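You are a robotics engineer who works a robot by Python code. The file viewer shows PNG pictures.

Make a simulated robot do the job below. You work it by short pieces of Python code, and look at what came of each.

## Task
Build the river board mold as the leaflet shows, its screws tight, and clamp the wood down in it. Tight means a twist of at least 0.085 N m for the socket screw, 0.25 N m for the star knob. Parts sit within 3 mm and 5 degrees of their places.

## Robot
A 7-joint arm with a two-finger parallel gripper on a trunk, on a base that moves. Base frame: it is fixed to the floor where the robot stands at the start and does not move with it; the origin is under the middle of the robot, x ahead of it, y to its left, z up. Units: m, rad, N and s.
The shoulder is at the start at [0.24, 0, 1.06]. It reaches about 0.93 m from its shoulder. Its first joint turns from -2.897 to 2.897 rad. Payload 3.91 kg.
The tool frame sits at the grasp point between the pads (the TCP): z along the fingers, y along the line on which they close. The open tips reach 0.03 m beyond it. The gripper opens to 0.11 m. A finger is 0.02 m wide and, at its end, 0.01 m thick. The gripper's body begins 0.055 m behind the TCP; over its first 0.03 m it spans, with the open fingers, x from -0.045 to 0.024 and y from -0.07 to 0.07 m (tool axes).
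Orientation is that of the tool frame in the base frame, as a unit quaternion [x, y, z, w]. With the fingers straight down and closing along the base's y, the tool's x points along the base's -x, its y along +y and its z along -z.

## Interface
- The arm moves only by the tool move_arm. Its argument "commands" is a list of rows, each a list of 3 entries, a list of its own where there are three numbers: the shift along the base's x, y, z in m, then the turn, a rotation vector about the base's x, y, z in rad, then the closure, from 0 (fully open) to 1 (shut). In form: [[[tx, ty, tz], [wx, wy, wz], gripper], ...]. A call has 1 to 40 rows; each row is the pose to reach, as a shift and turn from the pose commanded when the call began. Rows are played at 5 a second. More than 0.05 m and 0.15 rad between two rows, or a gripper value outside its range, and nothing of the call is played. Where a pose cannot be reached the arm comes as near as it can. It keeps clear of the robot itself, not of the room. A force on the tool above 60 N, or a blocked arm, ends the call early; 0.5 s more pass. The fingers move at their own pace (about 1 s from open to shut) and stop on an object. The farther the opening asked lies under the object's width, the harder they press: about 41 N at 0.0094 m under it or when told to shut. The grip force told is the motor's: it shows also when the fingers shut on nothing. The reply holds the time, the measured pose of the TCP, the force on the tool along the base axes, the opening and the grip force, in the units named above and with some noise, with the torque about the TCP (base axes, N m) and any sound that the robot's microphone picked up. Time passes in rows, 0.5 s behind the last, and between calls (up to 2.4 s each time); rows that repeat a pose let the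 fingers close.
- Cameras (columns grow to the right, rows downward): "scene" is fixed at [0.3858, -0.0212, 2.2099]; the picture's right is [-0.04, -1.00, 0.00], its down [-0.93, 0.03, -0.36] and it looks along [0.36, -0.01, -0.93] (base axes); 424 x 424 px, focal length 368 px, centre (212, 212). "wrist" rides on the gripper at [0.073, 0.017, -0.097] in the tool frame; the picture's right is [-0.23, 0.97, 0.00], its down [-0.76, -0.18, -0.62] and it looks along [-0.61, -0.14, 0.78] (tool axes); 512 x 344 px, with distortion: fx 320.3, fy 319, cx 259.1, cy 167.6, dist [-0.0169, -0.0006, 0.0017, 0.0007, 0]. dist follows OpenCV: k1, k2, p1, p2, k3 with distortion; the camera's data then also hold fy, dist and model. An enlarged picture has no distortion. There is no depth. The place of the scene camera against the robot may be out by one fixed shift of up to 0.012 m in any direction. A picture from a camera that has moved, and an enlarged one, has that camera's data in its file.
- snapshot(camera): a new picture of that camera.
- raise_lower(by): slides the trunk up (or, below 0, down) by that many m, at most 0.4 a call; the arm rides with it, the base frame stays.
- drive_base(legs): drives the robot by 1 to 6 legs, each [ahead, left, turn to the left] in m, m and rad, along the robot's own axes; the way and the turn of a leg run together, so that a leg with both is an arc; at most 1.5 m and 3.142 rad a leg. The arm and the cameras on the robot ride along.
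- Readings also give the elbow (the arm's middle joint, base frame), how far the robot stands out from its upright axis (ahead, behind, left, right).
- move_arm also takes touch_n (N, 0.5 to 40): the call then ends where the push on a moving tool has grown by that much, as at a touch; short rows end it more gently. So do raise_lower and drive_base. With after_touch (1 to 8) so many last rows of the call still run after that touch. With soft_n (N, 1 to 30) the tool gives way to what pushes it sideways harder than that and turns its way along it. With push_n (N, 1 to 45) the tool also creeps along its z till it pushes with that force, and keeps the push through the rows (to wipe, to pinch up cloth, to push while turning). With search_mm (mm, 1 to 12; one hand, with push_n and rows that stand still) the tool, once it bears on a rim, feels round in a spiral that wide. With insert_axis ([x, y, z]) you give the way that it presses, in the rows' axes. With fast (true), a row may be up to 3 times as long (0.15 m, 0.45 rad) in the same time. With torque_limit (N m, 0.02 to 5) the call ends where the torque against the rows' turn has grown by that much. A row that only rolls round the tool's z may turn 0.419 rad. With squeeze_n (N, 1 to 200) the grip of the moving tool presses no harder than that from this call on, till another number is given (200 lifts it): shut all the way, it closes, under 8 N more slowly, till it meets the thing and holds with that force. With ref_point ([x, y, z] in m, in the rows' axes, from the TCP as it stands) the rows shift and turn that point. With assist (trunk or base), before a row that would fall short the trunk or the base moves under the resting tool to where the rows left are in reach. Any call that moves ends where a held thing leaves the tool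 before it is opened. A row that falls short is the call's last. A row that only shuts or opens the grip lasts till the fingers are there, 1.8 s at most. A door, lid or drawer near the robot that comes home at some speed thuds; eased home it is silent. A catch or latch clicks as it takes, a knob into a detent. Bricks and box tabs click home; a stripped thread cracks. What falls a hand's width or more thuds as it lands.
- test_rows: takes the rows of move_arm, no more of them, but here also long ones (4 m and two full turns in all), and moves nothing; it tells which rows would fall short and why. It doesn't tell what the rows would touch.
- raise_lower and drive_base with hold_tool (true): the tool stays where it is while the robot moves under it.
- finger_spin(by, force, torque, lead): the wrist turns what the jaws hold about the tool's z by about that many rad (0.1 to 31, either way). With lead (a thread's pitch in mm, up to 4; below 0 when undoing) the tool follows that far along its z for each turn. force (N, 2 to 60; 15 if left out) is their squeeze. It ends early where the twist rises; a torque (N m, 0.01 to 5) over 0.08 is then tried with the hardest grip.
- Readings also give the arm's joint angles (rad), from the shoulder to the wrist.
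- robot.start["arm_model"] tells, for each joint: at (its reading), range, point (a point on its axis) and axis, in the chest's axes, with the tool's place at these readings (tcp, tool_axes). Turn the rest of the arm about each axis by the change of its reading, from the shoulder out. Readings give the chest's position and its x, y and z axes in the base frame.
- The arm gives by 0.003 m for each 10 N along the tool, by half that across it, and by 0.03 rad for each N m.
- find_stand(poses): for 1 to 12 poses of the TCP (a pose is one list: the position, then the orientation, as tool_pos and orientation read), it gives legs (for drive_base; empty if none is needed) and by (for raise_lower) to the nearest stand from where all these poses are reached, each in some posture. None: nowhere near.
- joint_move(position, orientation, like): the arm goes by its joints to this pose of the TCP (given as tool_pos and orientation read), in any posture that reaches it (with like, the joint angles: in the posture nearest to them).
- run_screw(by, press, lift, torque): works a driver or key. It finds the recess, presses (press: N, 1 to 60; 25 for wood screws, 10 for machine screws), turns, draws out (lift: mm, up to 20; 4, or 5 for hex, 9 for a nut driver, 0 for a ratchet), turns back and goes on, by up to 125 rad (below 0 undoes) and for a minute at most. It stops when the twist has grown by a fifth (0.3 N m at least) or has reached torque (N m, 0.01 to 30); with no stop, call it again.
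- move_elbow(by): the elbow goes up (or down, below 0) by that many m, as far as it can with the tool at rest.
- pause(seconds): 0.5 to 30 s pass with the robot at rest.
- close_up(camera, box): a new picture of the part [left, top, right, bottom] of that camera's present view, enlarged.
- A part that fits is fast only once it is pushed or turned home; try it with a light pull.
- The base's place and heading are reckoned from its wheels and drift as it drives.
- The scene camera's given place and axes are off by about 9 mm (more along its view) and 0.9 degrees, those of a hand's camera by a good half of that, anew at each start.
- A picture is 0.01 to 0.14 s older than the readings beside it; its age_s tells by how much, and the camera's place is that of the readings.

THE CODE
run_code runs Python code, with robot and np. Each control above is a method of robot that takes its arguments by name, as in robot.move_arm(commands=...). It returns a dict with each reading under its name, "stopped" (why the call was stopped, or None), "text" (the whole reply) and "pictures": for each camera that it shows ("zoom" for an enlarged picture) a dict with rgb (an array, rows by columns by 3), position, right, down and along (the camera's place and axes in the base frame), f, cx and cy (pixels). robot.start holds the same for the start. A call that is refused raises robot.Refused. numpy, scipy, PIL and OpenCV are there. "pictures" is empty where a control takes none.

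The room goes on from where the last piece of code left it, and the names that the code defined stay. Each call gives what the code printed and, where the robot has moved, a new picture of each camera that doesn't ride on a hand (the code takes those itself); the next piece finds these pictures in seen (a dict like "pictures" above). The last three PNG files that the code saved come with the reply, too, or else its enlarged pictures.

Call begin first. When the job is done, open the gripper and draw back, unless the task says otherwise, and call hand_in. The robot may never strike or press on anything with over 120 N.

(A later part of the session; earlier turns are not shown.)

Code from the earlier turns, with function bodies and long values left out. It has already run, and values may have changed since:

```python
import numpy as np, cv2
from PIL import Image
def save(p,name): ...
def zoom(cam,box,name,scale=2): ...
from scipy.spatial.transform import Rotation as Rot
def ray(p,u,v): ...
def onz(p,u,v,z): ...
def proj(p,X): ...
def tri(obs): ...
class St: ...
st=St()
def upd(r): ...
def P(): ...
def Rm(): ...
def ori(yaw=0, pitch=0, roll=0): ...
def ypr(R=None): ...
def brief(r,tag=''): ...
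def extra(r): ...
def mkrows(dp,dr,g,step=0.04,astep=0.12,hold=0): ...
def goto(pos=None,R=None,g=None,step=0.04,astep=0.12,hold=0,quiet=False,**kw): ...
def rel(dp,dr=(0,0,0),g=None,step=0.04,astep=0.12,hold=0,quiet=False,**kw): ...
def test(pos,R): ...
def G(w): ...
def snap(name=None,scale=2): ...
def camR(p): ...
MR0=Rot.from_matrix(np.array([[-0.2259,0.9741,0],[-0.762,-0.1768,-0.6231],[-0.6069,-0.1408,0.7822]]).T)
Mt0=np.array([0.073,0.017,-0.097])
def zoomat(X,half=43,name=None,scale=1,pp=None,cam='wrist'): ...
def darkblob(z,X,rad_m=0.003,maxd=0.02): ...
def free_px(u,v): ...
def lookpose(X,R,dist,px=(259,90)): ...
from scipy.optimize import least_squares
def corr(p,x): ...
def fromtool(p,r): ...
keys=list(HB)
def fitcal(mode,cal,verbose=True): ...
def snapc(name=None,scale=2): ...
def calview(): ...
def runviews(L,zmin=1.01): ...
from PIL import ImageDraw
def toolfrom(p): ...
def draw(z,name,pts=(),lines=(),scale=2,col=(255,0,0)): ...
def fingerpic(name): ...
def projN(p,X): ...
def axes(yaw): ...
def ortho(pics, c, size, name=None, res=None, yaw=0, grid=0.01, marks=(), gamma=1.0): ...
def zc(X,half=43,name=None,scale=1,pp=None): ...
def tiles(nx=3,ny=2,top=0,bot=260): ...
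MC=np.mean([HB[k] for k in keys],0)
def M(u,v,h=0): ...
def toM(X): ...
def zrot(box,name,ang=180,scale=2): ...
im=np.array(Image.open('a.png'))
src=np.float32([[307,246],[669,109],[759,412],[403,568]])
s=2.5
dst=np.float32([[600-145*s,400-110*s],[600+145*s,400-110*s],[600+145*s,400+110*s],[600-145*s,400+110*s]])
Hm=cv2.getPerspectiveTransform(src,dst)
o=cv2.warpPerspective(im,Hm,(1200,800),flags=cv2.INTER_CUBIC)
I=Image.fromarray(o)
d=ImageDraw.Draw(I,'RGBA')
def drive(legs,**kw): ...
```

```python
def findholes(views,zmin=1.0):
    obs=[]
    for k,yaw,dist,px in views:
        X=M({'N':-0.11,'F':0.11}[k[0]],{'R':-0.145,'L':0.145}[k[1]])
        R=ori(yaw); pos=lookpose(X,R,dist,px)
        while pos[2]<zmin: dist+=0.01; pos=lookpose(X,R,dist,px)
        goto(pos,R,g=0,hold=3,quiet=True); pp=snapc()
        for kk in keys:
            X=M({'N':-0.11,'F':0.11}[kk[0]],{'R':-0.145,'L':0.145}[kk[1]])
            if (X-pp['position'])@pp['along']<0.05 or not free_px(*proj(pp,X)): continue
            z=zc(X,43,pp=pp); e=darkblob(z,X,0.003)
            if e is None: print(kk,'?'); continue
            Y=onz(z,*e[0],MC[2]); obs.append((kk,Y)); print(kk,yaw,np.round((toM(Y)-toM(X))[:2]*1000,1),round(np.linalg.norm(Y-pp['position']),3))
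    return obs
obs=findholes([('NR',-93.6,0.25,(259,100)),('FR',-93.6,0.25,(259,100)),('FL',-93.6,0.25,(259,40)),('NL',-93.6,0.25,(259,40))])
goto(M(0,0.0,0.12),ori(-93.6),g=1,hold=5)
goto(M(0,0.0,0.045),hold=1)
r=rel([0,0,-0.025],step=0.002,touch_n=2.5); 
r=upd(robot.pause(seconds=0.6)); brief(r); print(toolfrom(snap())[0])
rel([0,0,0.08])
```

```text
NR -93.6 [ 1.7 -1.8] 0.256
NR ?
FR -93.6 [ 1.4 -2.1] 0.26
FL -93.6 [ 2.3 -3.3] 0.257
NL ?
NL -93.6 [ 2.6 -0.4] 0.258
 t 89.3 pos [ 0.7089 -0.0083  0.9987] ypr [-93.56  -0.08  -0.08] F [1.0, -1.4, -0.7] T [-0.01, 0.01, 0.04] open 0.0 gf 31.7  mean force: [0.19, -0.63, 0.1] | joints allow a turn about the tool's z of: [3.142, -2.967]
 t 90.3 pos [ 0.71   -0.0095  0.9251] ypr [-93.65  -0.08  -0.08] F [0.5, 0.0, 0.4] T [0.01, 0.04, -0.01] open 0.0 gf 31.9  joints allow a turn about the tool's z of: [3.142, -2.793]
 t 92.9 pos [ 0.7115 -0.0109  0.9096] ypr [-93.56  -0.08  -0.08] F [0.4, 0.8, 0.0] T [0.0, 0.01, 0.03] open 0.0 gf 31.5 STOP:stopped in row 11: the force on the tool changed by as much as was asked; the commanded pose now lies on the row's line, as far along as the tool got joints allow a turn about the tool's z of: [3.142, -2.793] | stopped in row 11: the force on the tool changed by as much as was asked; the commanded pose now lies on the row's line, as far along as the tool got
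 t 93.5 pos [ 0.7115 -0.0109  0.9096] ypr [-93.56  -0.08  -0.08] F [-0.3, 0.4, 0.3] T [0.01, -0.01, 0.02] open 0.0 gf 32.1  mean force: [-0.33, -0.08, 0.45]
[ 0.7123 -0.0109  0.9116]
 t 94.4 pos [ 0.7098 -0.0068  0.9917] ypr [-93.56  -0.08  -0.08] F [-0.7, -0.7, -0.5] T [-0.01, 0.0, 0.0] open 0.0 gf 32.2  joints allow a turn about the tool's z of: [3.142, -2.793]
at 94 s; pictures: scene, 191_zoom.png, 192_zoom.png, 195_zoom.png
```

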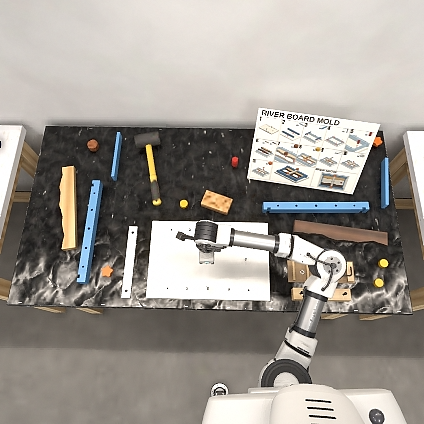

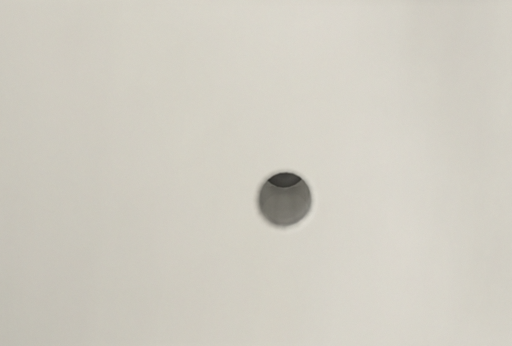

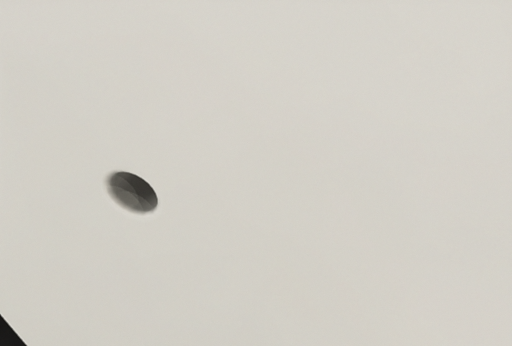

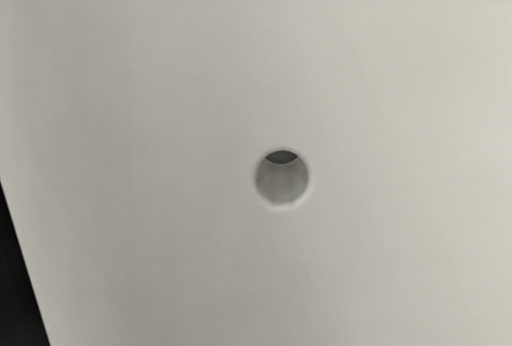

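```python
X=M(0.11,-0.145)+[0.0015,-0.002,0]
R=ori(-93.6); pos=lookpose(X,R,0.19,(259,100)); print(pos); pos[2]=max(pos[2],0.985)
goto(pos,R,g=0,hold=4)
cmd=np.zeros(3); T0=None
for d in [(0,0,0),(2,0,0),(2,0,0),(-2,0,0),(-2,0,0),(0,2,0),(0,2,0),(0,-2,0),(0,-2,0),(0,0,20),(0,0,-20),(1,0,0),(-1,0,0),(0,1,0),(0,-1,0)]:
    d=np.array(d)/1000; cmd+=d; rel(d,hold=2,quiet=True)
    p0=snap(); pp=corr(p0,st.cx); z=zc(X,43,pp=pp); e=darkblob(z,X,0.003); Y=onz(z,*e[0],MC[2]); T,RR=toolfrom(p0)
    if T0 is None: T0=T;P0=P();Y0=Y
    print(cmd*1000,'read',np.round((P()-P0-cmd)*1000,1),'pic',np.round((T-T0-cmd)*1000,1),'true',np.round((T-T0-(Y-Y0)-cmd)*1000,1),'hole',np.round((Y-Y0)[:2]*1000,1),np.round(ypr(RR),2),st.r['joint angles'])
```

```text
[ 0.8163 -0.1537  0.9532]
 t 96.2 pos [ 0.8192 -0.1588  0.9843] ypr [-93.49  -0.08  -0.08] F [-0.2, -0.1, -1.1] T [-0.05, -0.01, 0.02] open 0.1095 gf 0.0  mean force: [-0.08, -0.54, -0.03] | joints allow a turn about the tool's z of: [3.665, -2.443]
[0. 0. 0.] read [0. 0. 0.] pic [0. 0. 0.] true [0. 0. 0.] hole [0. 0.] [-93.5    0.08   0.01] [0.773, 1.751, -1.403, 1.676, -1.372, 1.716, -0.583]
[2. 0. 0.] read [-0.1  0.2 -1.1] pic [-0.8  0.4 -0.9] true [ 0.1  0.8 -0.9] hole [-0.9 -0.4] [-93.42   0.07  -0.02] [0.768, 1.751, -1.405, 1.667, -1.375, 1.716, -0.586]
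[4. 0. 0.] read [ 0.7 -0.2 -2.3] pic [0.2 0.8 0.3] true [0.3 1.3 0.3] hole [-0.1 -0.5] [-93.41   0.07  -0.  ] [0.764, 1.751, -1.407, 1.66, -1.377, 1.716, -0.59]
[2. 0. 0.] read [-0.7 -0.7 -1. ] pic [-0.1 -0.5  0.4] true [0.8 0.9 0.4] hole [-0.9 -1.4] [-93.53   0.01  -0.02] [0.766, 1.751, -1.405, 1.665, -1.374, 1.716, -0.588]
[0. 0. 0.] read [ 0.3 -0.6 -1.3] pic [ 1.2  0.1 -1.3] true [ 0.6  0.9 -1.3] hole [ 0.6 -0.7] [-93.37   0.04   0.03] [0.771, 1.751, -1.405, 1.674, -1.374, 1.714, -0.583]
[0. 2. 0.] read [-0.2  0.9 -1.8] pic [-0.3  0.7 -1.6] true [ 0.7  1.4 -1.6] hole [-1.  -0.7] [-93.44   0.02  -0.  ] [0.764, 1.751, -1.407, 1.672, -1.374, 1.714, -0.578]
[0. 4. 0.] read [-0.2  1.4 -0.9] pic [ 1.3  2.5 -0.5] true [ 0.4  2.2 -0.5] hole [0.9 0.2] [-93.49   0.04   0.04] [0.761, 1.751, -1.407, 1.672, -1.374, 1.714, -0.574]
[0. 2. 0.] read [-0.9  2.  -0.9] pic [-0.4  1.8 -1.9] true [-1.   1.7 -1.9] hole [0.6 0.1] [-93.56  -0.02   0.14] [0.766, 1.751, -1.405, 1.677, -1.374, 1.714, -0.574]
[0. 0. 0.] read [-1.7  1.8 -1.1] pic [-1.   1.8 -1.4] true [-0.7  1.8 -1.4] hole [-0.3 -0.1] [-93.39  -0.03  -0.05] [0.771, 1.751, -1.405, 1.679, -1.374, 1.714, -0.578]
[ 0.  0. 20.] read [-0.8  1.1  0.1] pic [ 0.8  1.5 -1.4] true [-0.4  1.4 -1.4] hole [1.2 0.1] [-93.43   0.     0.03] [0.764, 1.777, -1.379, 1.655, -1.347, 1.74, -0.586]
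[0. 0. 0.] read [0.3 1.4 0. ] pic [ 0.5  2.2 -1.3] true [-0.2  1.3 -1.3] hole [0.7 0.8] [-93.47  -0.04   0.14] [0.77, 1.752, -1.407, 1.674, -1.372, 1.714, -0.581]
[1. 0. 0.] read [ 1.1  0.5 -1.1] pic [ 1.2  0.6 -1.8] true [ 0.9  1.3 -1.8] hole [ 0.3 -0.7] [-93.51   0.09  -0.02] [0.766, 1.752, -1.407, 1.667, -1.374, 1.714, -0.585]
[0. 0. 0.] read [-0.5  1.6 -1.5] pic [ 0.7  0.4 -0.9] true [ 0.9  1.7 -0.9] hole [-0.2 -1.3] [-93.51   0.06   0.01] [0.768, 1.752, -1.407, 1.672, -1.372, 1.712, -0.583]
[0. 1. 0.] read [-0.3  0.3  0.2] pic [-0.3  0.9 -2. ] true [-0.3  1.3 -2. ] hole [ 0.  -0.4] [-93.49   0.     0.07] [0.768, 1.752, -1.407, 1.676, -1.372, 1.712, -0.578]
[0. 0. 0.] read [ 0.9  1.6 -0.3] pic [ 1.   1.7 -1. ] true [ 1.1  1.5 -1. ] hole [-0.   0.2] [-93.49  -0.01  -0.05] [0.768, 1.752, -1.407, 1.672, -1.372, 1.714, -0.583]
at 107 s; pictures: scene, 242_zoom.png, 245_zoom.png, 248_zoom.png
```

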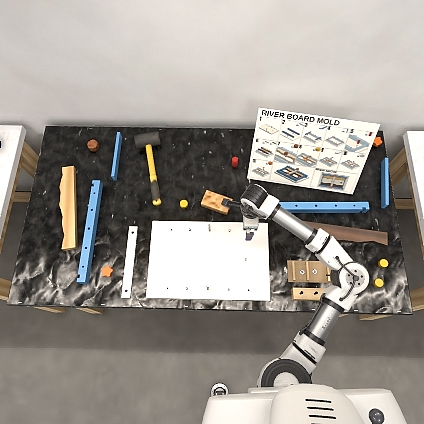

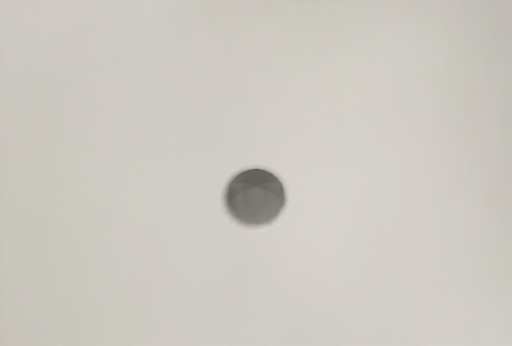

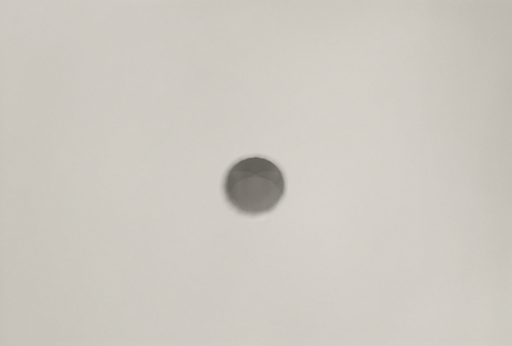

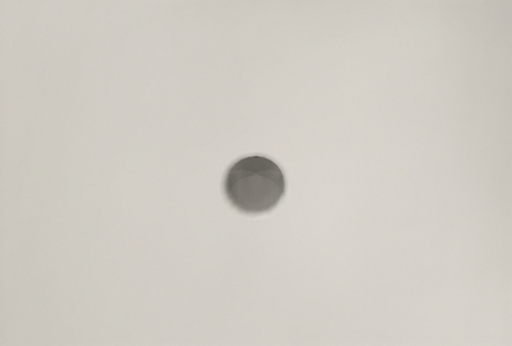

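```python
st.cp=P(); st.cR=Rm(); st.var=0.0007**2; st.avar=0.001**2; st.lastpic=None
def kf(pos,R,sig=0.0008,asig=0.001):
    e=np.array(pos)-st.cp
    if np.linalg.norm(e)>0.005: st.var=1
    K=st.var/(st.var+sig**2); st.cp=st.cp+K*e; st.var*=1-K
    a=(R*st.cR.inv()).as_rotvec()
    if np.linalg.norm(a)>0.012: st.avar=1
    K=st.avar/(st.avar+asig**2); st.cR=Rot.from_rotvec(K*a)*st.cR; st.avar*=1-K
def P(): return st.cp.copy()
def Rm(): return st.cR
def Pr(): return np.array(st.r['tool_pos'])
def upd(r,dp=None,dr=None):
    if 'tool_pos' not in r: return r
    same=(r['tool_pos']==st.r['tool_pos'])
    st.r=r
    if dp is None or r['stopped'] or 'out of reach' in r['text']:
        if not same: st.var=1; st.avar=1
    else:
        st.cp=st.cp+dp; st.cR=Rot.from_rotvec(dr)*st.cR
        st.var+=0.00025**2+(0.002*np.linalg.norm(dp))**2; st.avar+=0.0005**2+(0.002*np.linalg.norm(dr))**2
    if not same: kf(r['tool_pos'],Rot.from_quat(r['orientation']),asig=0.0012)
    if 'sound' in r['text'] or 'heard' in r['text'] or 'microphone' in r['text']: print('SOUND',extra(r))
    return r
def mv(rows,**kw):
    r=robot.move_arm(commands=rows,**kw); st.g=rows[-1][2]
    free=any(k in kw for k in('push_n','soft_n','assist','ref_point'))
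    return upd(r,None if free else np.array(rows[-1][0]),np.array(rows[-1][1]))
def goto(pos=None,R=None,g=None,step=0.04,astep=0.12,hold=0,quiet=False,**kw):
    if g is not None: st.g=float(g)
    pos=P() if pos is None else np.array(pos,float)
    R=Rm() if R is None else R
    while True:
        rows=mkrows(pos-P(),(R*Rm().inv()).as_rotvec(),st.g,step,astep,hold)
        r=mv(rows[:40],**kw)
        if len(rows)<=40 or r['stopped'] or 'out of reach' in r['text']: break
    if not quiet or r['stopped'] or 'out of reach' in r['text']: brief(r)
    return r
def rel(dp,dr=(0,0,0),g=None,step=0.04,astep=0.12,hold=0,quiet=False,**kw):
    if g is not None: st.g=float(g)
    r=mv(mkrows(np.array(dp,float),np.array(dr,float),st.g,step,astep,hold)[:40],**kw)
    if not quiet or r['stopped'] or 'out of reach' in r['text']: brief(r)
    return r
def ok(r): return not(r['stopped'] or 'out of reach' in r['text'])
def extra(r):
    known=('time_s','tool_pos','orientation','contact_force','torque:','opening','gripper_force','joint angles','elbow','trunk travel','robot x','stands out','chest','joints allow')
    return ' | '.join(l for l in r['text'].split('\n') if not l.startswith(known))
def brief(r,tag=''):
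    print(tag,'t',r.get('time_s'),'pos',np.round(P(),4),'ypr',np.round(ypr(),2),'F',r['contact_force'],'T',r['torque'],'open',r['opening'],'gf',r['gripper_force'],'STOP' if r['stopped'] else '', extra(r))
def fix(p):
    # picture with filtered pose and calibrated mount
    T,R=toolfrom(p)
    if st.lastpic is None or np.linalg.norm(T-st.lastpic)>0.00025:
        kf(T,R,asig=0.0008); st.lastpic=T
    q=dict(p); q['position']=P()+Rm().apply(Mt0); q['right'],q['down'],q['along']=(Rm()*MR0).as_matrix().T
    q=corr(q,st.cx); q['T']=P(); q['R']=Rm(); return q
def snapc(name=None,scale=2): return fix(snap(name,scale))
def zc(X,half=43,name=None,scale=1,pp=None): return fix(zoomat(np.array(X,float),half,name,scale,pp=pp or snapc()))
def zbox(box): return fix(robot.close_up(camera='wrist',box=[int(b) for b in box])['pictures']['zoom'])
def tiles(nx=3,ny=2,top=0,bot=260):
    out=[]; w=512//nx+10; h=int(w*344/512)
    for j in range(ny):
        for i in range(nx):
            l=int(round(i*(512-w)/max(nx-1,1))); t=int(round(top+j*(bot-top-h)/max(ny-1,1)))
            out.append(zbox([l,t,l+w,t+h]))
    return out
def drive(legs,**kw):
    r=upd(robot.drive_base(legs=legs,**kw)); brief(r); print('base',r['robot x, y, heading'],'chest',r['chest position'],'elbow',r['elbow']); return r
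MC=M(0.002,-0.002); MY=-3.7; MC[2]=0.8805
ZT=0.865
goto([0.85,-0.3,1.05],ori(-92),quiet=True)
goto([0.905,-0.40,1.05],ori(-92),hold=3)
pA=snapc('a.png'); tA=tiles()
ortho([pA]+tA,[0.909,-0.444,0.905],(0.16,0.46),'b.png',yaw=-2,grid=0.02,res=0.0004)
```

```text
t 109.6 pos [ 0.9046 -0.4011  1.0499] ypr [-91.88   0.03   0.1 ] F [-0.5, 0.6, 0.0] T [0.0, 0.0, 0.04] open 0.1095 gf 0.1  mean force: [0.35, -0.84, -0.25]
at 110 s; pictures: scene, a.png, b.png
```

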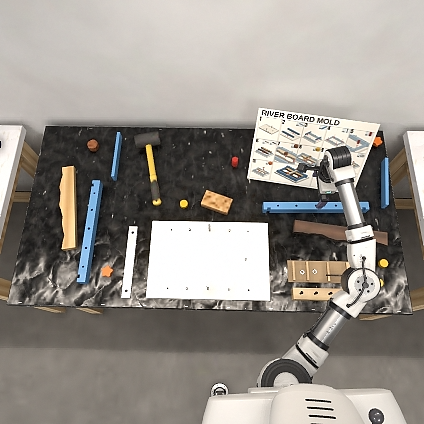

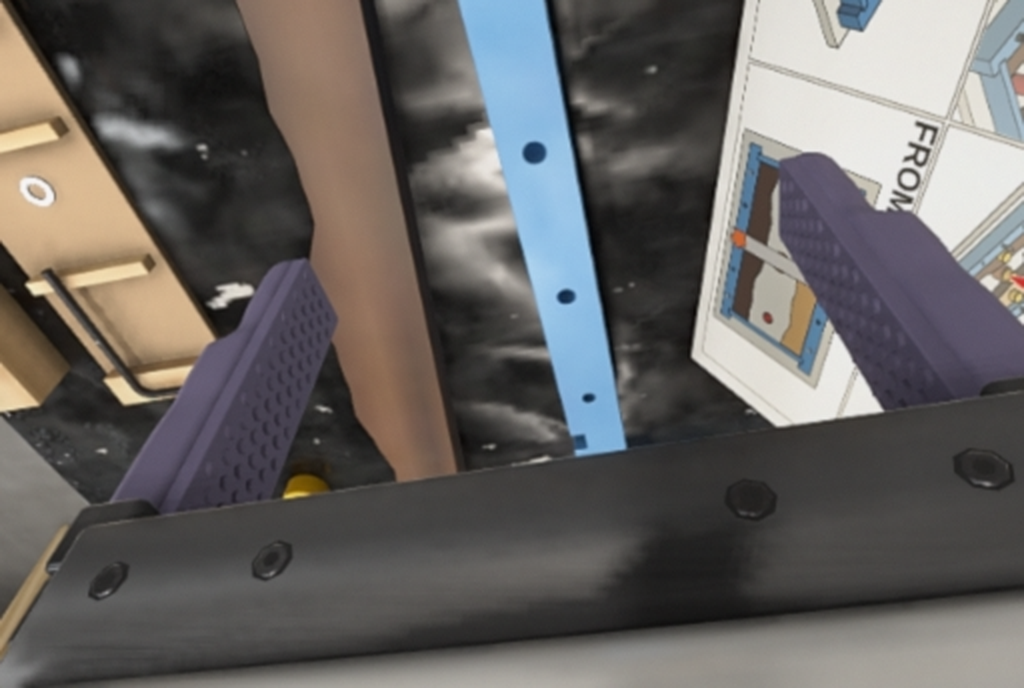

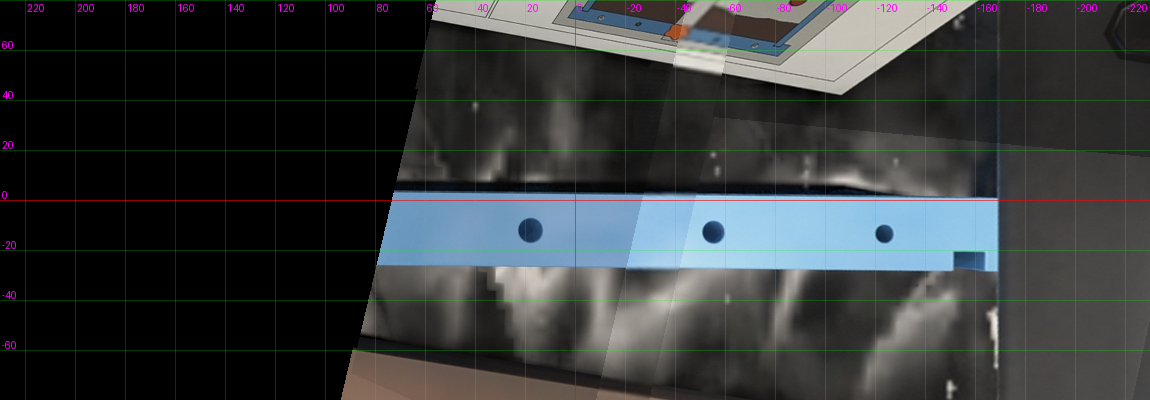

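```python
def circ(z,X,rad,mode='dark',win=None,name=None,chan=None,thr=None):
    # circle near X on the plane z=X[2]; returns centre, diameter, misfit
    win=win or rad*2+0.012; res=0.0001 if win<0.05 else 0.0002
    o=ortho(z,X,(win,win),res=res); valid=o.sum(2)>0
    g=(chan(o.astype(float)) if chan else o.astype(float).mean(2)); g=cv2.GaussianBlur(g,(0,0),1.5)
    if mode=='dark': g=-g
    best=None
    lo,hi=np.percentile(g[valid],[2,99.5])
    for t in ([thr] if thr is not None else [lo+(hi-lo)*a for a in (0.5,0.4,0.6,0.3,0.7)]):
        m=((g>t)&valid).astype(np.uint8); cs,_=cv2.findContours(m,cv2.RETR_LIST,cv2.CHAIN_APPROX_NONE)
        for c in cs:
            c=c[:,0].astype(float)
            if len(c)<20: continue
            A=np.c_[2*c,np.ones(len(c))]; s=np.linalg.lstsq(A,(c**2).sum(1),rcond=None)[0]; r=np.sqrt(s[2]+s[0]**2+s[1]**2)
            e=np.std(np.linalg.norm(c-s[:2],axis=1))/r
            if 0.7*rad<r*res<1.35*rad and e<0.06 and len(c)>4.5*r and (best is None or e<best[0]*0.7): best=(e,s[:2],r)
    if best is None: return None
    e,s,r=best; H=o.shape[0]
    return np.array(X)+[(H/2-s[1])*res,(H/2-s[0])*res,0],2*r*res,e
def fitpat(obs,x0,zfix=None,verbose=True):
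    # obs: (picture, local point (u,v), seen 3d point on assumed plane); fit x,y,z,yaw
    def res(x):
        out=[]; eu,ev=axes(x[3]); zz=x[2] if zfix is None else zfix
        for p,(u,v),Y in obs:
            X=np.array([x[0],x[1],zz])+u*eu+v*ev; o=p['position']; Z=o+(Y-o)*(zz-o[2])/(Y[2]-o[2]); out+=list((Z-X)[:2]*1000)
        out.append((x[2]-x0[2])*(0.1 if zfix is None else 1)); return out
    s=least_squares(res,x0,x_scale=[.001,.001,.001,.1]); x=s.x
    if zfix is not None: x[2]=zfix
    if verbose: print('fit',x,'res',np.round(s.fun[:-1],2))
    return x
def visible(pp,X):
    return (X-pp['position'])@pp['along']>0.05 and free_px(*proj(pp,X))
WH=[(0,0.005),(0.075,0.0045),(-0.075,0.0045),(0.145,0.0037),(-0.145,0.0037)]
def wallobs(x,pp=None,vis=True,win=0.03):
    pp=pp or snapc(); eu,ev=axes(x[3]); obs=[]
    for v,r in WH:
        X=np.array(x[:3])+v*ev
        u_,v_=proj(pp,X)
        if (vis and not visible(pp,X)) or not(5<u_<507 and 5<v_<250): continue
        z=zc(X,43,pp=pp); c=circ(z,X,r,win=win)
        if c is None: print(v,'?'); continue
        print(v,c[0],round(c[1]*1000,2),round(c[2],3)); obs.append((z,(0,v),c[0]))
    return obs
wx=np.array([0.8975,-0.425,0.899,-2.4])
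o1=wallobs(wx); wx=fitpat(o1,wx)
goto([0.89,-0.30,1.05],ori(-92),hold=3)
o2=wallobs(wx); fitpat(o2,wx); wx=fitpat(o1+o2,wx)
pB=snapc('a.png')
```

```text
0 [ 0.8971 -0.428   0.899 ] 9.86 0.007
-0.075 [ 0.8938 -0.503   0.899 ] 8.96 0.01
-0.145 [ 0.8906 -0.5728  0.899 ] 7.19 0.018
fit [ 0.8971 -0.428   0.899  -2.5769] res [-0.    0.03  0.   -0.06 -0.    0.03]
 t 110.9 pos [ 0.8893 -0.2993  1.0498] ypr [-92.07   0.07  -0.07] F [0.2, 0.1, 0.4] T [0.02, 0.02, -0.01] open 0.1095 gf 0.2  mean force: [-0.29, 0.58, -0.24]
0 [ 0.8982 -0.43    0.899 ] 9.63 0.011
0.075 [ 0.9014 -0.355   0.899 ] 8.96 0.009
0.145 [ 0.9044 -0.2848  0.899 ] 7.48 0.009
fit [ 0.8982 -0.4295  0.8995 -2.4407] res [-0.01  0.03  0.02 -0.06 -0.01  0.03]
fit [ 0.8975 -0.4294  0.8981 -2.8009] res [-0.48  1.11 -0.19  0.76  0.06  0.63  0.64 -1.23  0.21 -0.88 -0.24 -0.38]
at 111 s; pictures: scene, a.png
```

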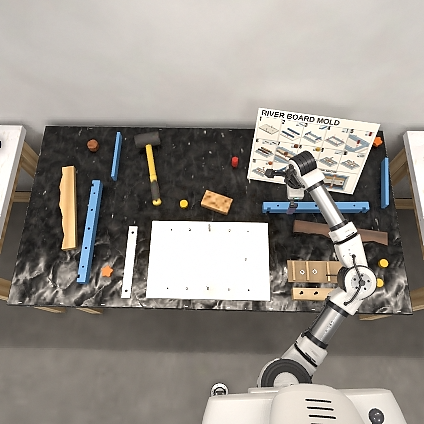

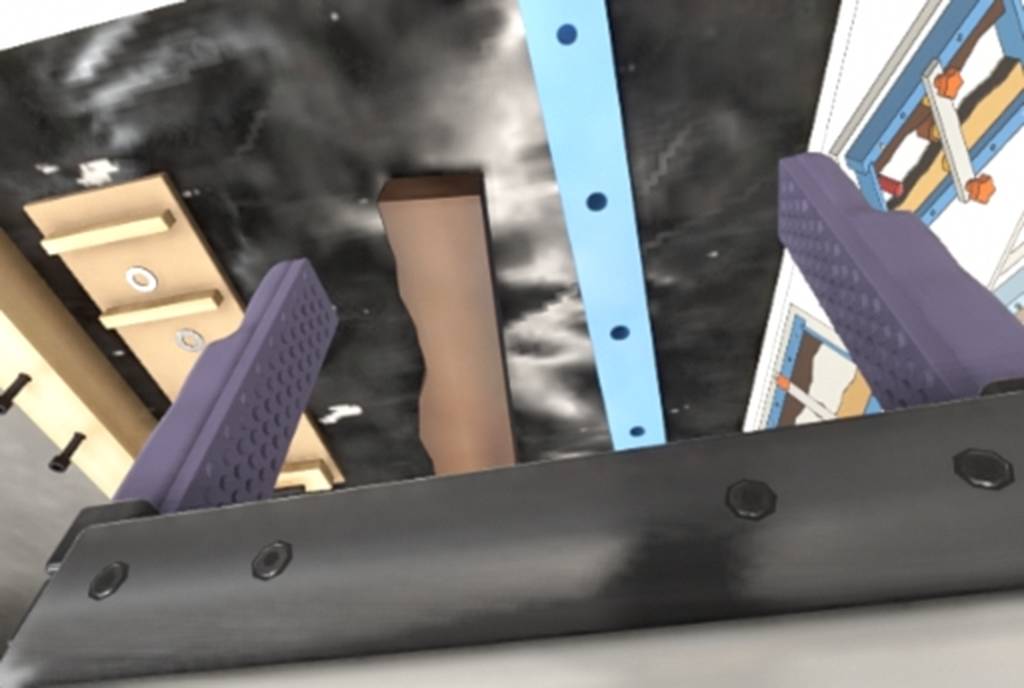

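```python
def intool(z,Y): return z['R'].inv().apply(Y-z['T'])
wx[2]=0.899; wx[3]=-2.5
goto([wx[0],wx[1],0.97],ori(-90+wx[3]),g=G(0.055),hold=3)
o=wallobs(wx,vis=False); 
if len(o)>=2: fitpat(o,wx,zfix=0.899)
Y=o[0][2]; print(intool(o[0][0],Y))
goto([Y[0],Y[1],0.902],step=0.02,hold=3,touch_n=8)
z=zc([Y[0],Y[1],0.899],80); c=circ(z,np.array([Y[0],Y[1],0.899]),0.005); print(c,intool(z,c[0]))
snapc('a.png')
print(Pr())
```

```text
t 112.4 pos [ 0.8975 -0.4294  0.9695] ypr [-92.48  -0.04  -0.  ] F [-0.1, 0.0, 0.2] T [0.03, 0.0, 0.01] open 0.055 gf 0.0  mean force: [0.19, -0.45, -0.26]
0 [ 0.8963 -0.4291  0.899 ] 9.75 0.009
-0.075 [ 0.8928 -0.5043  0.899 ] 8.65 0.012
-0.145 ?
fit [ 0.8963 -0.4292  0.899  -2.6653] res [ 0.01  0.17 -0.01 -0.17]
[ 0.0003 -0.0013  0.0709]
 t 115.9 pos [ 0.8963 -0.4293  0.9022] ypr [-92.48  -0.09   0.02] F [0.0, -0.1, -0.3] T [-0.01, 0.0, 0.0] open 0.055 gf 0.1  mean force: [-0.03, -0.18, -0.2]
(array([ 0.8967, -0.4293,  0.899 ]), np.float64(0.009815496557268455), np.float64(0.018848433020348034)) [-0.      0.0001  0.0033]
[ 0.8965 -0.43    0.9027]
at 116 s; pictures: scene, a.png
```

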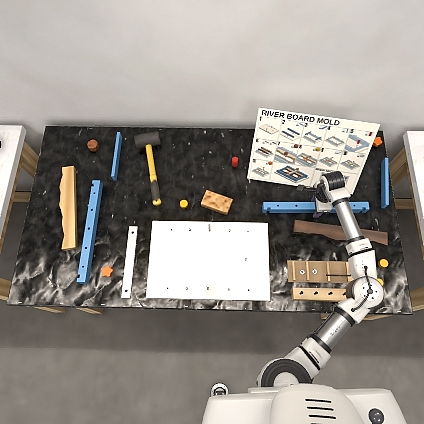

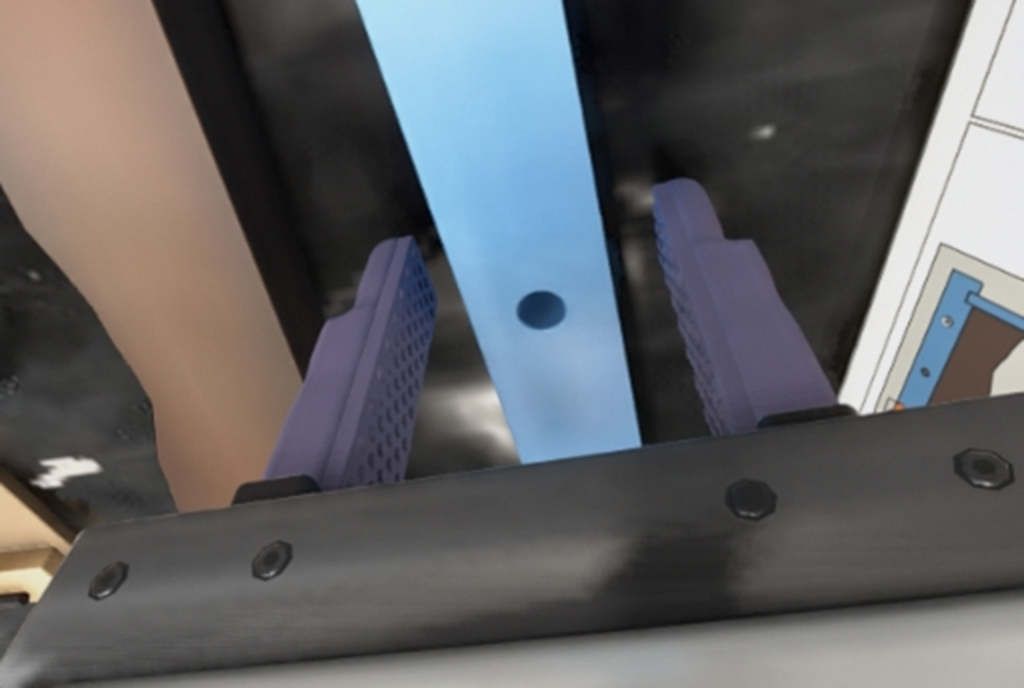

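```python
def grip(g=1.0,sq=200,quiet=False):
    r=mv([[[0,0,0],[0,0,0],g]]*3,squeeze_n=sq)
    if not quiet: brief(r)
    return r
def inhand(Xt,rad,**kw):
    pp=snapc(); X=pp['T']+pp['R'].apply(Xt); z=zc(X,kw.pop('half',60),pp=pp); X=z['T']+z['R'].apply(Xt); c=circ(z,X,rad,**kw)
    if c is None: print('not seen'); return None
    q=intool(z,c[0]); print('in hand mm',np.round(q*1000,2),'dia',round(c[1]*1000,2),round(c[2],3)); return q
grip(1.0,20); grip(1.0,200)
inhand([0,0,0.0033],0.005)
rel([0,0,0.02],step=0.005,hold=3)
inhand([0,0,0.0033],0.005)
rel([0,0,0.09],step=0.02,hold=3)
inhand([0,0,0.0033],0.005)
snapc('a.png')
```

```text
t 117.9 pos [ 0.8966 -0.4295  0.9024] ypr [-92.51  -0.1    0.06] F [0.1, 0.2, -0.2] T [0.02, 0.04, -0.03] open 0.03 gf 20.4  mean force: [0.18, 0.02, -0.03]
 t 118.6 pos [ 0.8966 -0.4295  0.9024] ypr [-92.51  -0.1    0.06] F [0.3, 0.0, -0.3] T [-0.04, -0.03, -0.02] open 0.03 gf 41.0  mean force: [0.22, 0.13, 0.3]
in hand mm [ 0.02 -0.65  3.3 ] dia 9.99 0.015
 t 120.1 pos [ 0.8968 -0.429   0.922 ] ypr [-92.48  -0.1    0.07] F [0.0, 0.2, -3.8] T [0.01, 0.0, -0.01] open 0.0299 gf 40.9  mean force: [-0.45, -0.04, -4.33]
in hand mm [ 0.02 -0.65  3.3 ] dia 10.01 0.015
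 t 121.8 pos [ 0.897  -0.4295  1.0116] ypr [-92.5   -0.09   0.04] F [0.1, -0.2, -4.5] T [-0.03, 0.0, 0.0] open 0.0299 gf 40.8  mean force: [0.01, -0.15, -4.15]
in hand mm [ 0.06 -0.61  3.3 ] dia 9.76 0.01
at 122 s; pictures: scene, a.png
```

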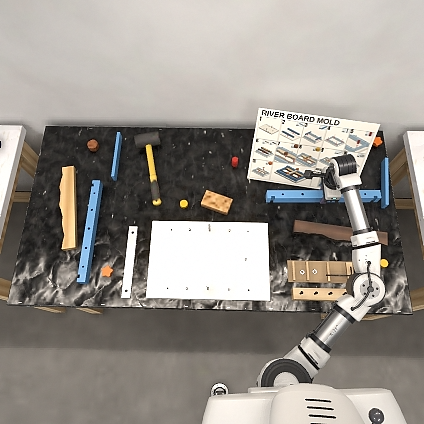

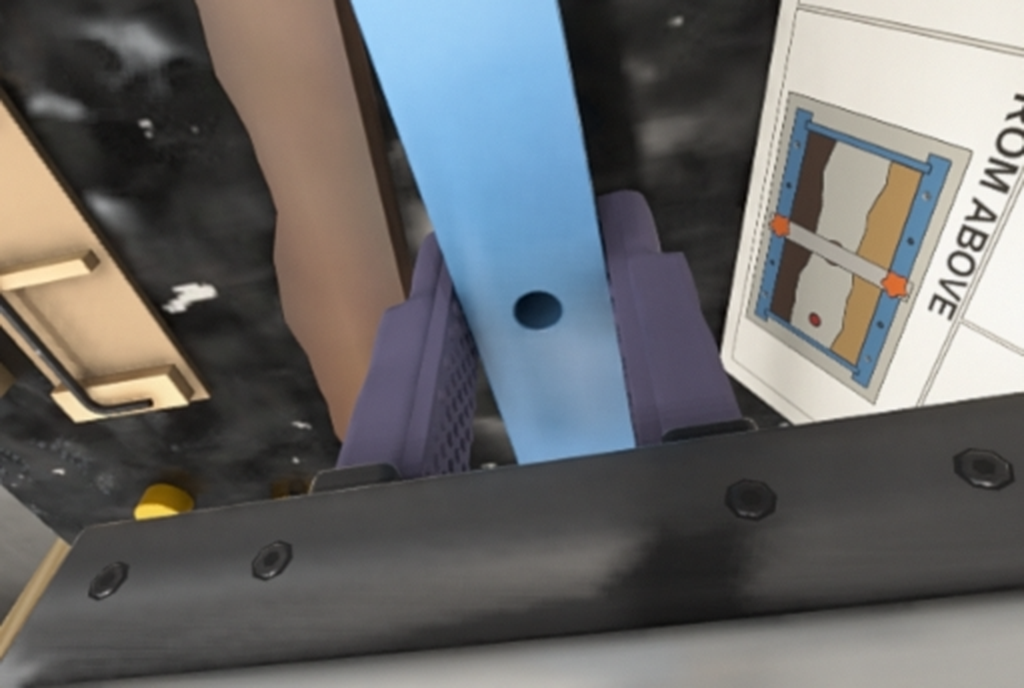

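```python
# shift the calibration so that the held wall's hole is centred between the jaws
st.cx[:3]+=MR0.inv().apply([0,0.0005,0])
goto([0.84,-0.35,1.015],ori(-90+MY),step=0.025,quiet=True)
goto(M(0.11-0.028,-0.02,1.012-MC[2]),step=0.025,hold=4)
pp=snapc('a.png')
S=M(0.11,0,0.068); z=zc(S,43,pp=pp)
ortho(z,S,(0.03,0.03),'b.png',yaw=MY,grid=0.002,res=0.00004)
draw(z,'c.png',[M(0.11,0,h) for h in (0,0.068)])
```

```text
t 126.6 pos [ 0.7941 -0.0374  1.012 ] ypr [-93.65   0.04   0.12] F [0.1, 0.4, -4.0] T [0.01, 0.0, -0.02] open 0.0299 gf 40.9  mean force: [0.17, 0.03, -4.25]
at 127 s; pictures: scene, a.png, b.png, c.png
```

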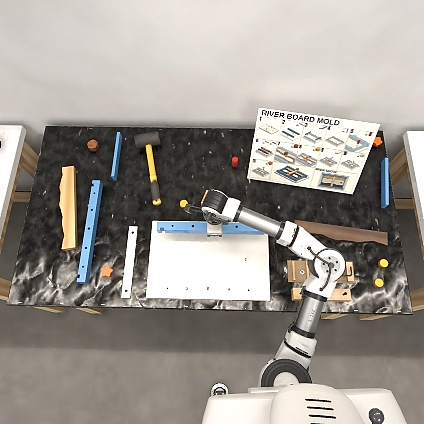

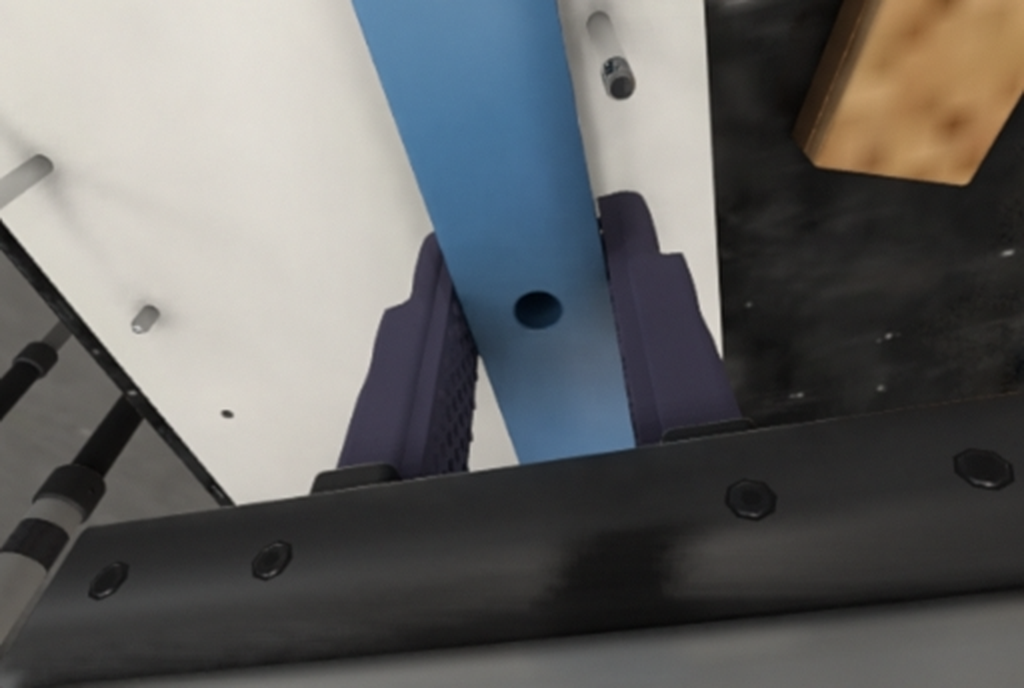

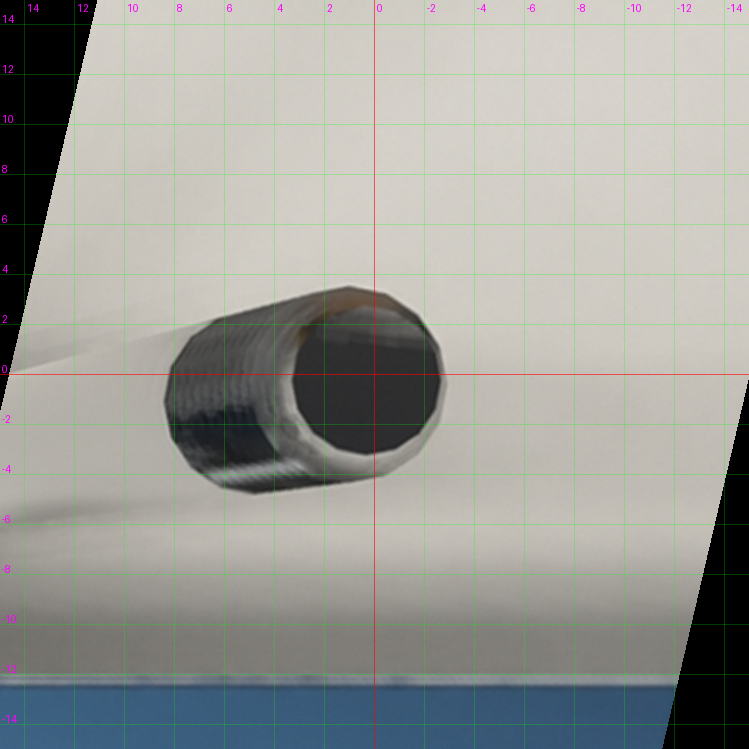

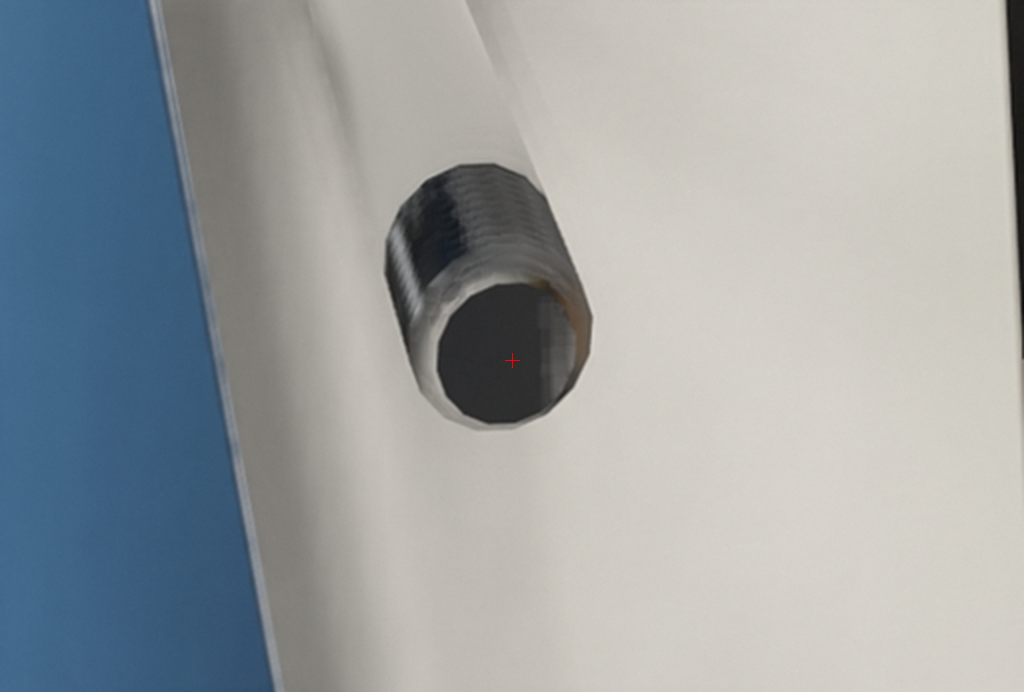

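```python
goto(M(0.1097,0.0003,1.000-MC[2]),ori(-90+MY),step=0.01,hold=2)
r=rel([0,0,-0.025],step=0.003,touch_n=4)
if ok(r):
    r=rel([0,0,-0.032],step=0.004,touch_n=4)
    snapc('a.png')
```

```text
t 127.9 pos [ 0.8226 -0.0183  1.0002] ypr [-93.66  -0.     0.04] F [-0.4, 0.1, -3.7] T [-0.01, -0.02, 0.01] open 0.0299 gf 40.7  mean force: [0.12, -0.26, -3.73]
 t 129.5 pos [ 0.822  -0.0165  0.9901] ypr [-93.57   0.15   0.33] F [0.8, -0.6, -3.5] T [-0.06, 0.0, 0.0] open 0.0299 gf 40.8 STOP stopped in row 6: the force on the tool changed by as much as was asked; the commanded pose now lies on the row's line, as far along as the tool got
at 130 s; pictures: scene
```

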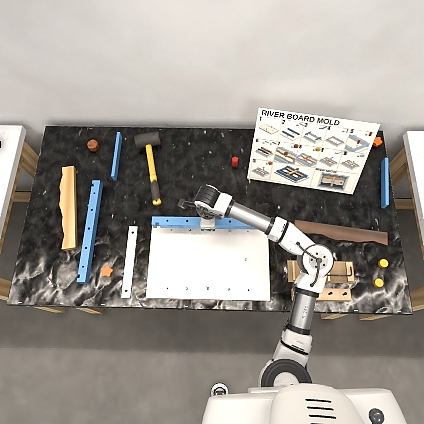

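```python
def toolortho(zt,name,size=(0.09,0.06),c=(0.015,0),pics=None,res=0.0001,grid=0.005):
    pp=snapc(); X=pp['T']+pp['R'].apply([c[0],c[1],zt])
    pics=pics or [pp,zbox([150,0,400,168]),zbox([170,100,370,234])]
    return ortho(pics,X,size,name,yaw=ypr()[0]+180,res=res,grid=grid)
inhand([0,0,0.0033],0.005)
o=toolortho(0.0033,'a.png')
b=o[...,2].astype(float)-o[...,0]
for row in (120,200,300,400,500):
    s=b[row-5:row+5].mean(0); m=np.where(s>(s[300]*0.5))[0]; print(row,(300-m.min())*0.1,(300-m.max())*0.1)
for i in range(3):
    r=rel([0,0,-0.001],hold=3)
```

```text
in hand mm [ 0.09 -0.13  3.3 ] dia 9.65 0.014
120 14.9 -15.0
200 14.9 -14.9
300 14.9 -14.9
400 15.100000000000001 -15.0
500 15.100000000000001 -15.0
 t 130.4 pos [ 0.8217 -0.0177  0.9892] ypr [-93.62   0.15   0.27] F [0.2, -2.1, -2.0] T [-0.12, -0.02, 0.0] open 0.0299 gf 40.8  mean force: [-0.08, -1.89, -2.36]
 t 131.3 pos [ 0.8217 -0.0179  0.9882] ypr [-93.58   0.2    0.24] F [-1.0, -4.0, -1.3] T [-0.15, 0.02, -0.02] open 0.0299 gf 40.2  mean force: [-0.47, -3.07, -0.56]
 t 132.2 pos [ 0.8217 -0.0179  0.9872] ypr [-93.58   0.2    0.24] F [-0.1, -3.5, -1.9] T [-0.14, 0.07, -0.01] open 0.0299 gf 40.2  mean force: [-0.18, -3.21, -0.94]
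at 132 s; pictures: scene, a.png
```

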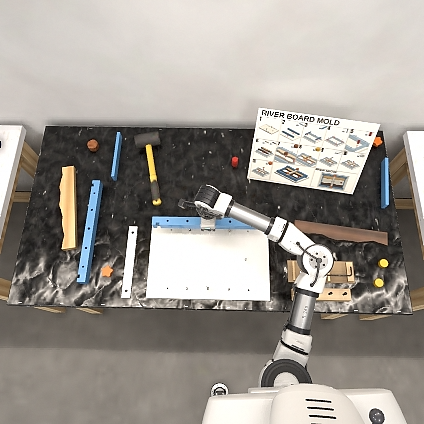

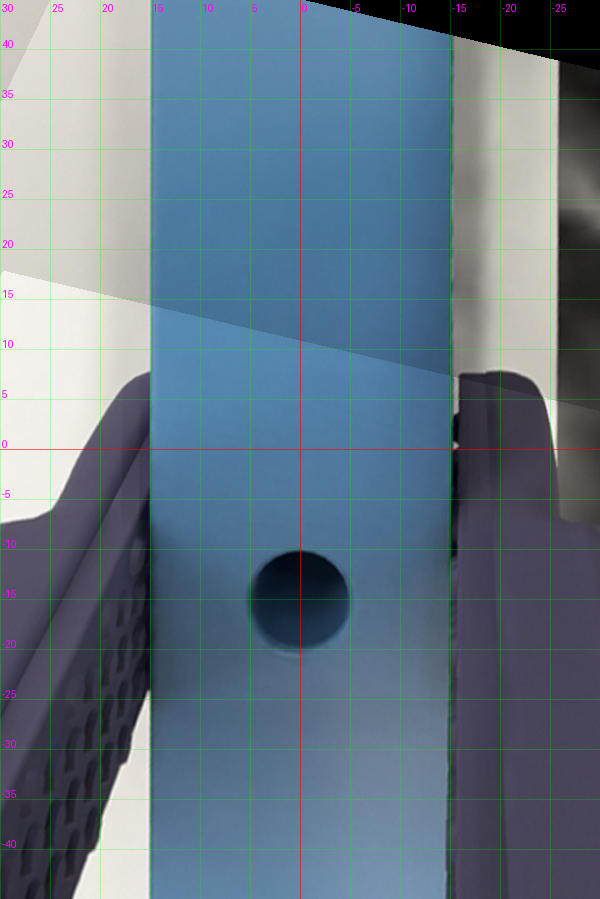

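```python
r=rel([0,-0.0012,0],hold=3)
r=rel([0,0,-0.02],step=0.004,touch_n=5,hold=3)
if ok(r): r=rel([0,0,-0.024],step=0.004,touch_n=5,hold=3)
inhand([0,0,0.0033],0.005)
snapc('a.png')
```

```text
t 133.1 pos [ 0.8213 -0.0186  0.9868] ypr [-93.51   0.12   0.21] F [0.3, -1.8, -5.2] T [-0.06, 0.0, 0.01] open 0.0299 gf 40.4  mean force: [0.32, -1.75, -4.3]
 t 134.9 pos [ 0.8215 -0.0184  0.9665] ypr [-93.47   0.1    0.16] F [-0.5, -0.2, -4.6] T [-0.02, 0.04, 0.0] open 0.0299 gf 41.0  mean force: [-0.17, -0.67, -4.05]
 t 136.9 pos [ 0.8214 -0.0184  0.9422] ypr [-93.5    0.07   0.16] F [3.0, 0.4, -3.7] T [-0.01, -0.07, -0.04] open 0.0299 gf 40.7  mean force: [2.94, -0.23, -3.63]
not seen
at 137 s; pictures: scene, a.png
```

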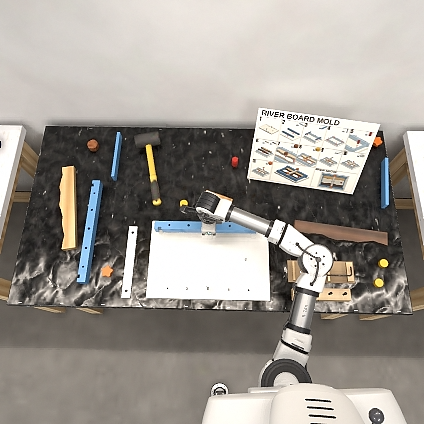

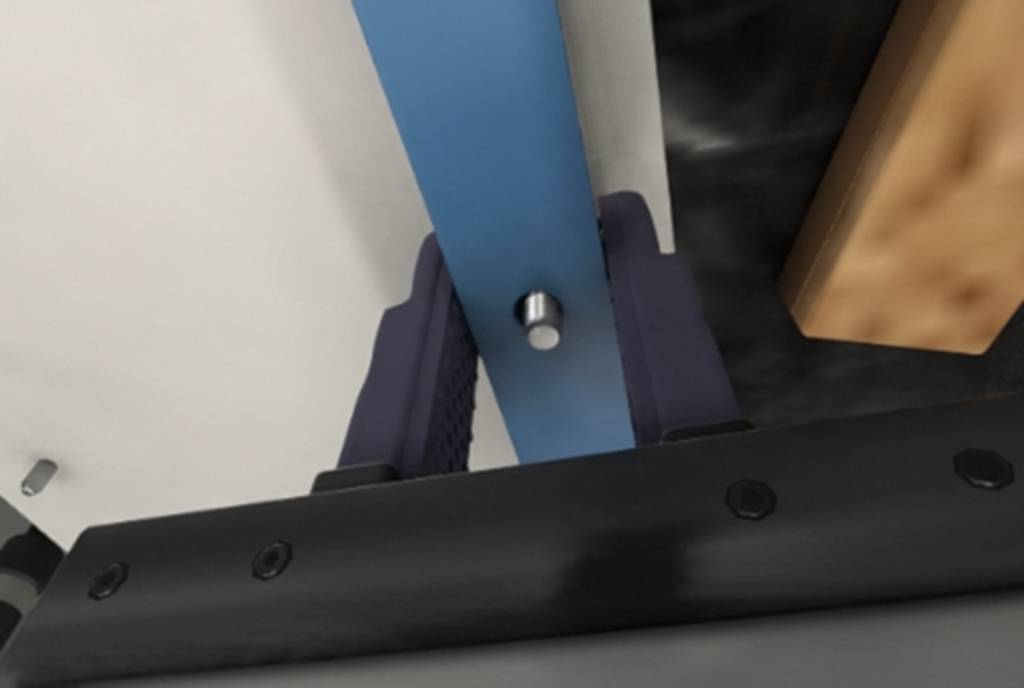

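```python
r=rel([0.001,0,0],hold=3)
toolortho(0.0033,'a.png',size=(0.03,0.03),c=(0,0),pics=[zbox([230,130,310,184])],res=0.00005,grid=0.002)
r=rel([0,0,-0.022],step=0.002,touch_n=8,hold=3)
r=upd(robot.pause(seconds=0.6)); brief(r)
```

```text
t 137.8 pos [ 0.8226 -0.0186  0.9426] ypr [-93.52   0.06   0.16] F [-0.2, -0.1, -4.8] T [-0.01, -0.02, -0.02] open 0.0299 gf 40.7  mean force: [0.2, -0.41, -3.93]
 t 140.8 pos [ 0.8224 -0.0191  0.9209] ypr [-93.57   0.01   0.12] F [0.7, -1.8, 1.7] T [-0.01, -0.02, 0.02] open 0.0299 gf 40.7  mean force: [-0.15, -1.57, 0.78]
 t 141.4 pos [ 0.8224 -0.0191  0.9209] ypr [-93.57   0.01   0.12] F [0.2, -1.6, 2.5] T [0.02, -0.05, 0.0] open 0.0299 gf 40.8  mean force: [0.02, -0.77, 2.49]
at 141 s; pictures: scene, a.png
```

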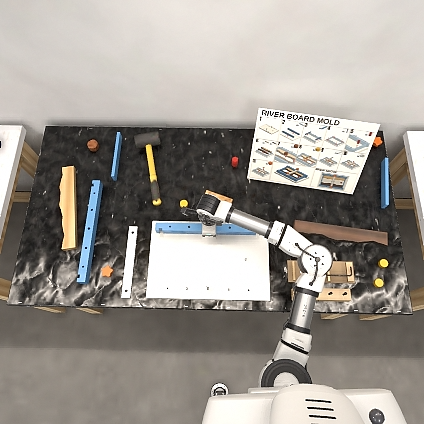

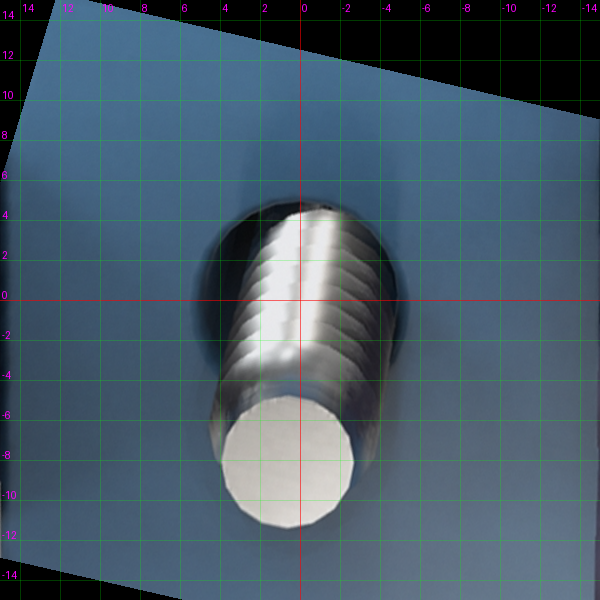

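```python
rel([0,0,0.001],quiet=True)
grip(G(0.06))
rel([0,0,0.10],step=0.025,hold=3)
wx=np.r_[M(0.11,0,0.04),MY]
o=wallobs(wx,vis=False); fitpat(o,wx)
goto(M(0.11,0.10,0.15),hold=3,g=0)
o2=wallobs(wx,vis=False); fitpat(o2,wx)
snapc('a.png')
print(wx)
```

```text
t 143.8 pos [ 0.8223 -0.0194  0.9219] ypr [-93.6   -0.08   0.04] F [-0.5, 1.3, 0.0] T [0.0, 0.02, -0.03] open 0.0598 gf 0.1  mean force: [-0.2, -0.15, -0.66]
 t 145.3 pos [ 0.8221 -0.0193  1.0225] ypr [-93.62  -0.14  -0.01] F [-0.2, -0.1, 0.1] T [0.01, 0.05, 0.01] open 0.0598 gf 0.1  mean force: [0.05, 0.15, 0.58]
0 ?
-0.075 [ 0.818  -0.0931  0.9205] 8.85 0.011
-0.145 [ 0.8135 -0.1623  0.9205] 7.13 0.02
fit [ 0.8227 -0.0197  0.9186 -3.7274] res [-0. -0.  0.  0.]
 t 146.6 pos [0.8297 0.0815 1.0307] ypr [-93.66  -0.06   0.02] F [-1.4, 0.7, 0.0] T [-0.03, -0.01, -0.02] open 0.11 gf 0.1  mean force: [0.13, 0.66, 0.19]
0 ?
0.075 [0.8281 0.0551 0.9205] 9.1 0.012
-0.075 ?
fit [ 0.8232 -0.0197  0.9205 -3.7059] res [0. 0.]
[ 0.8228 -0.0189  0.9205 -3.7   ]
at 147 s; pictures: scene, a.png
```

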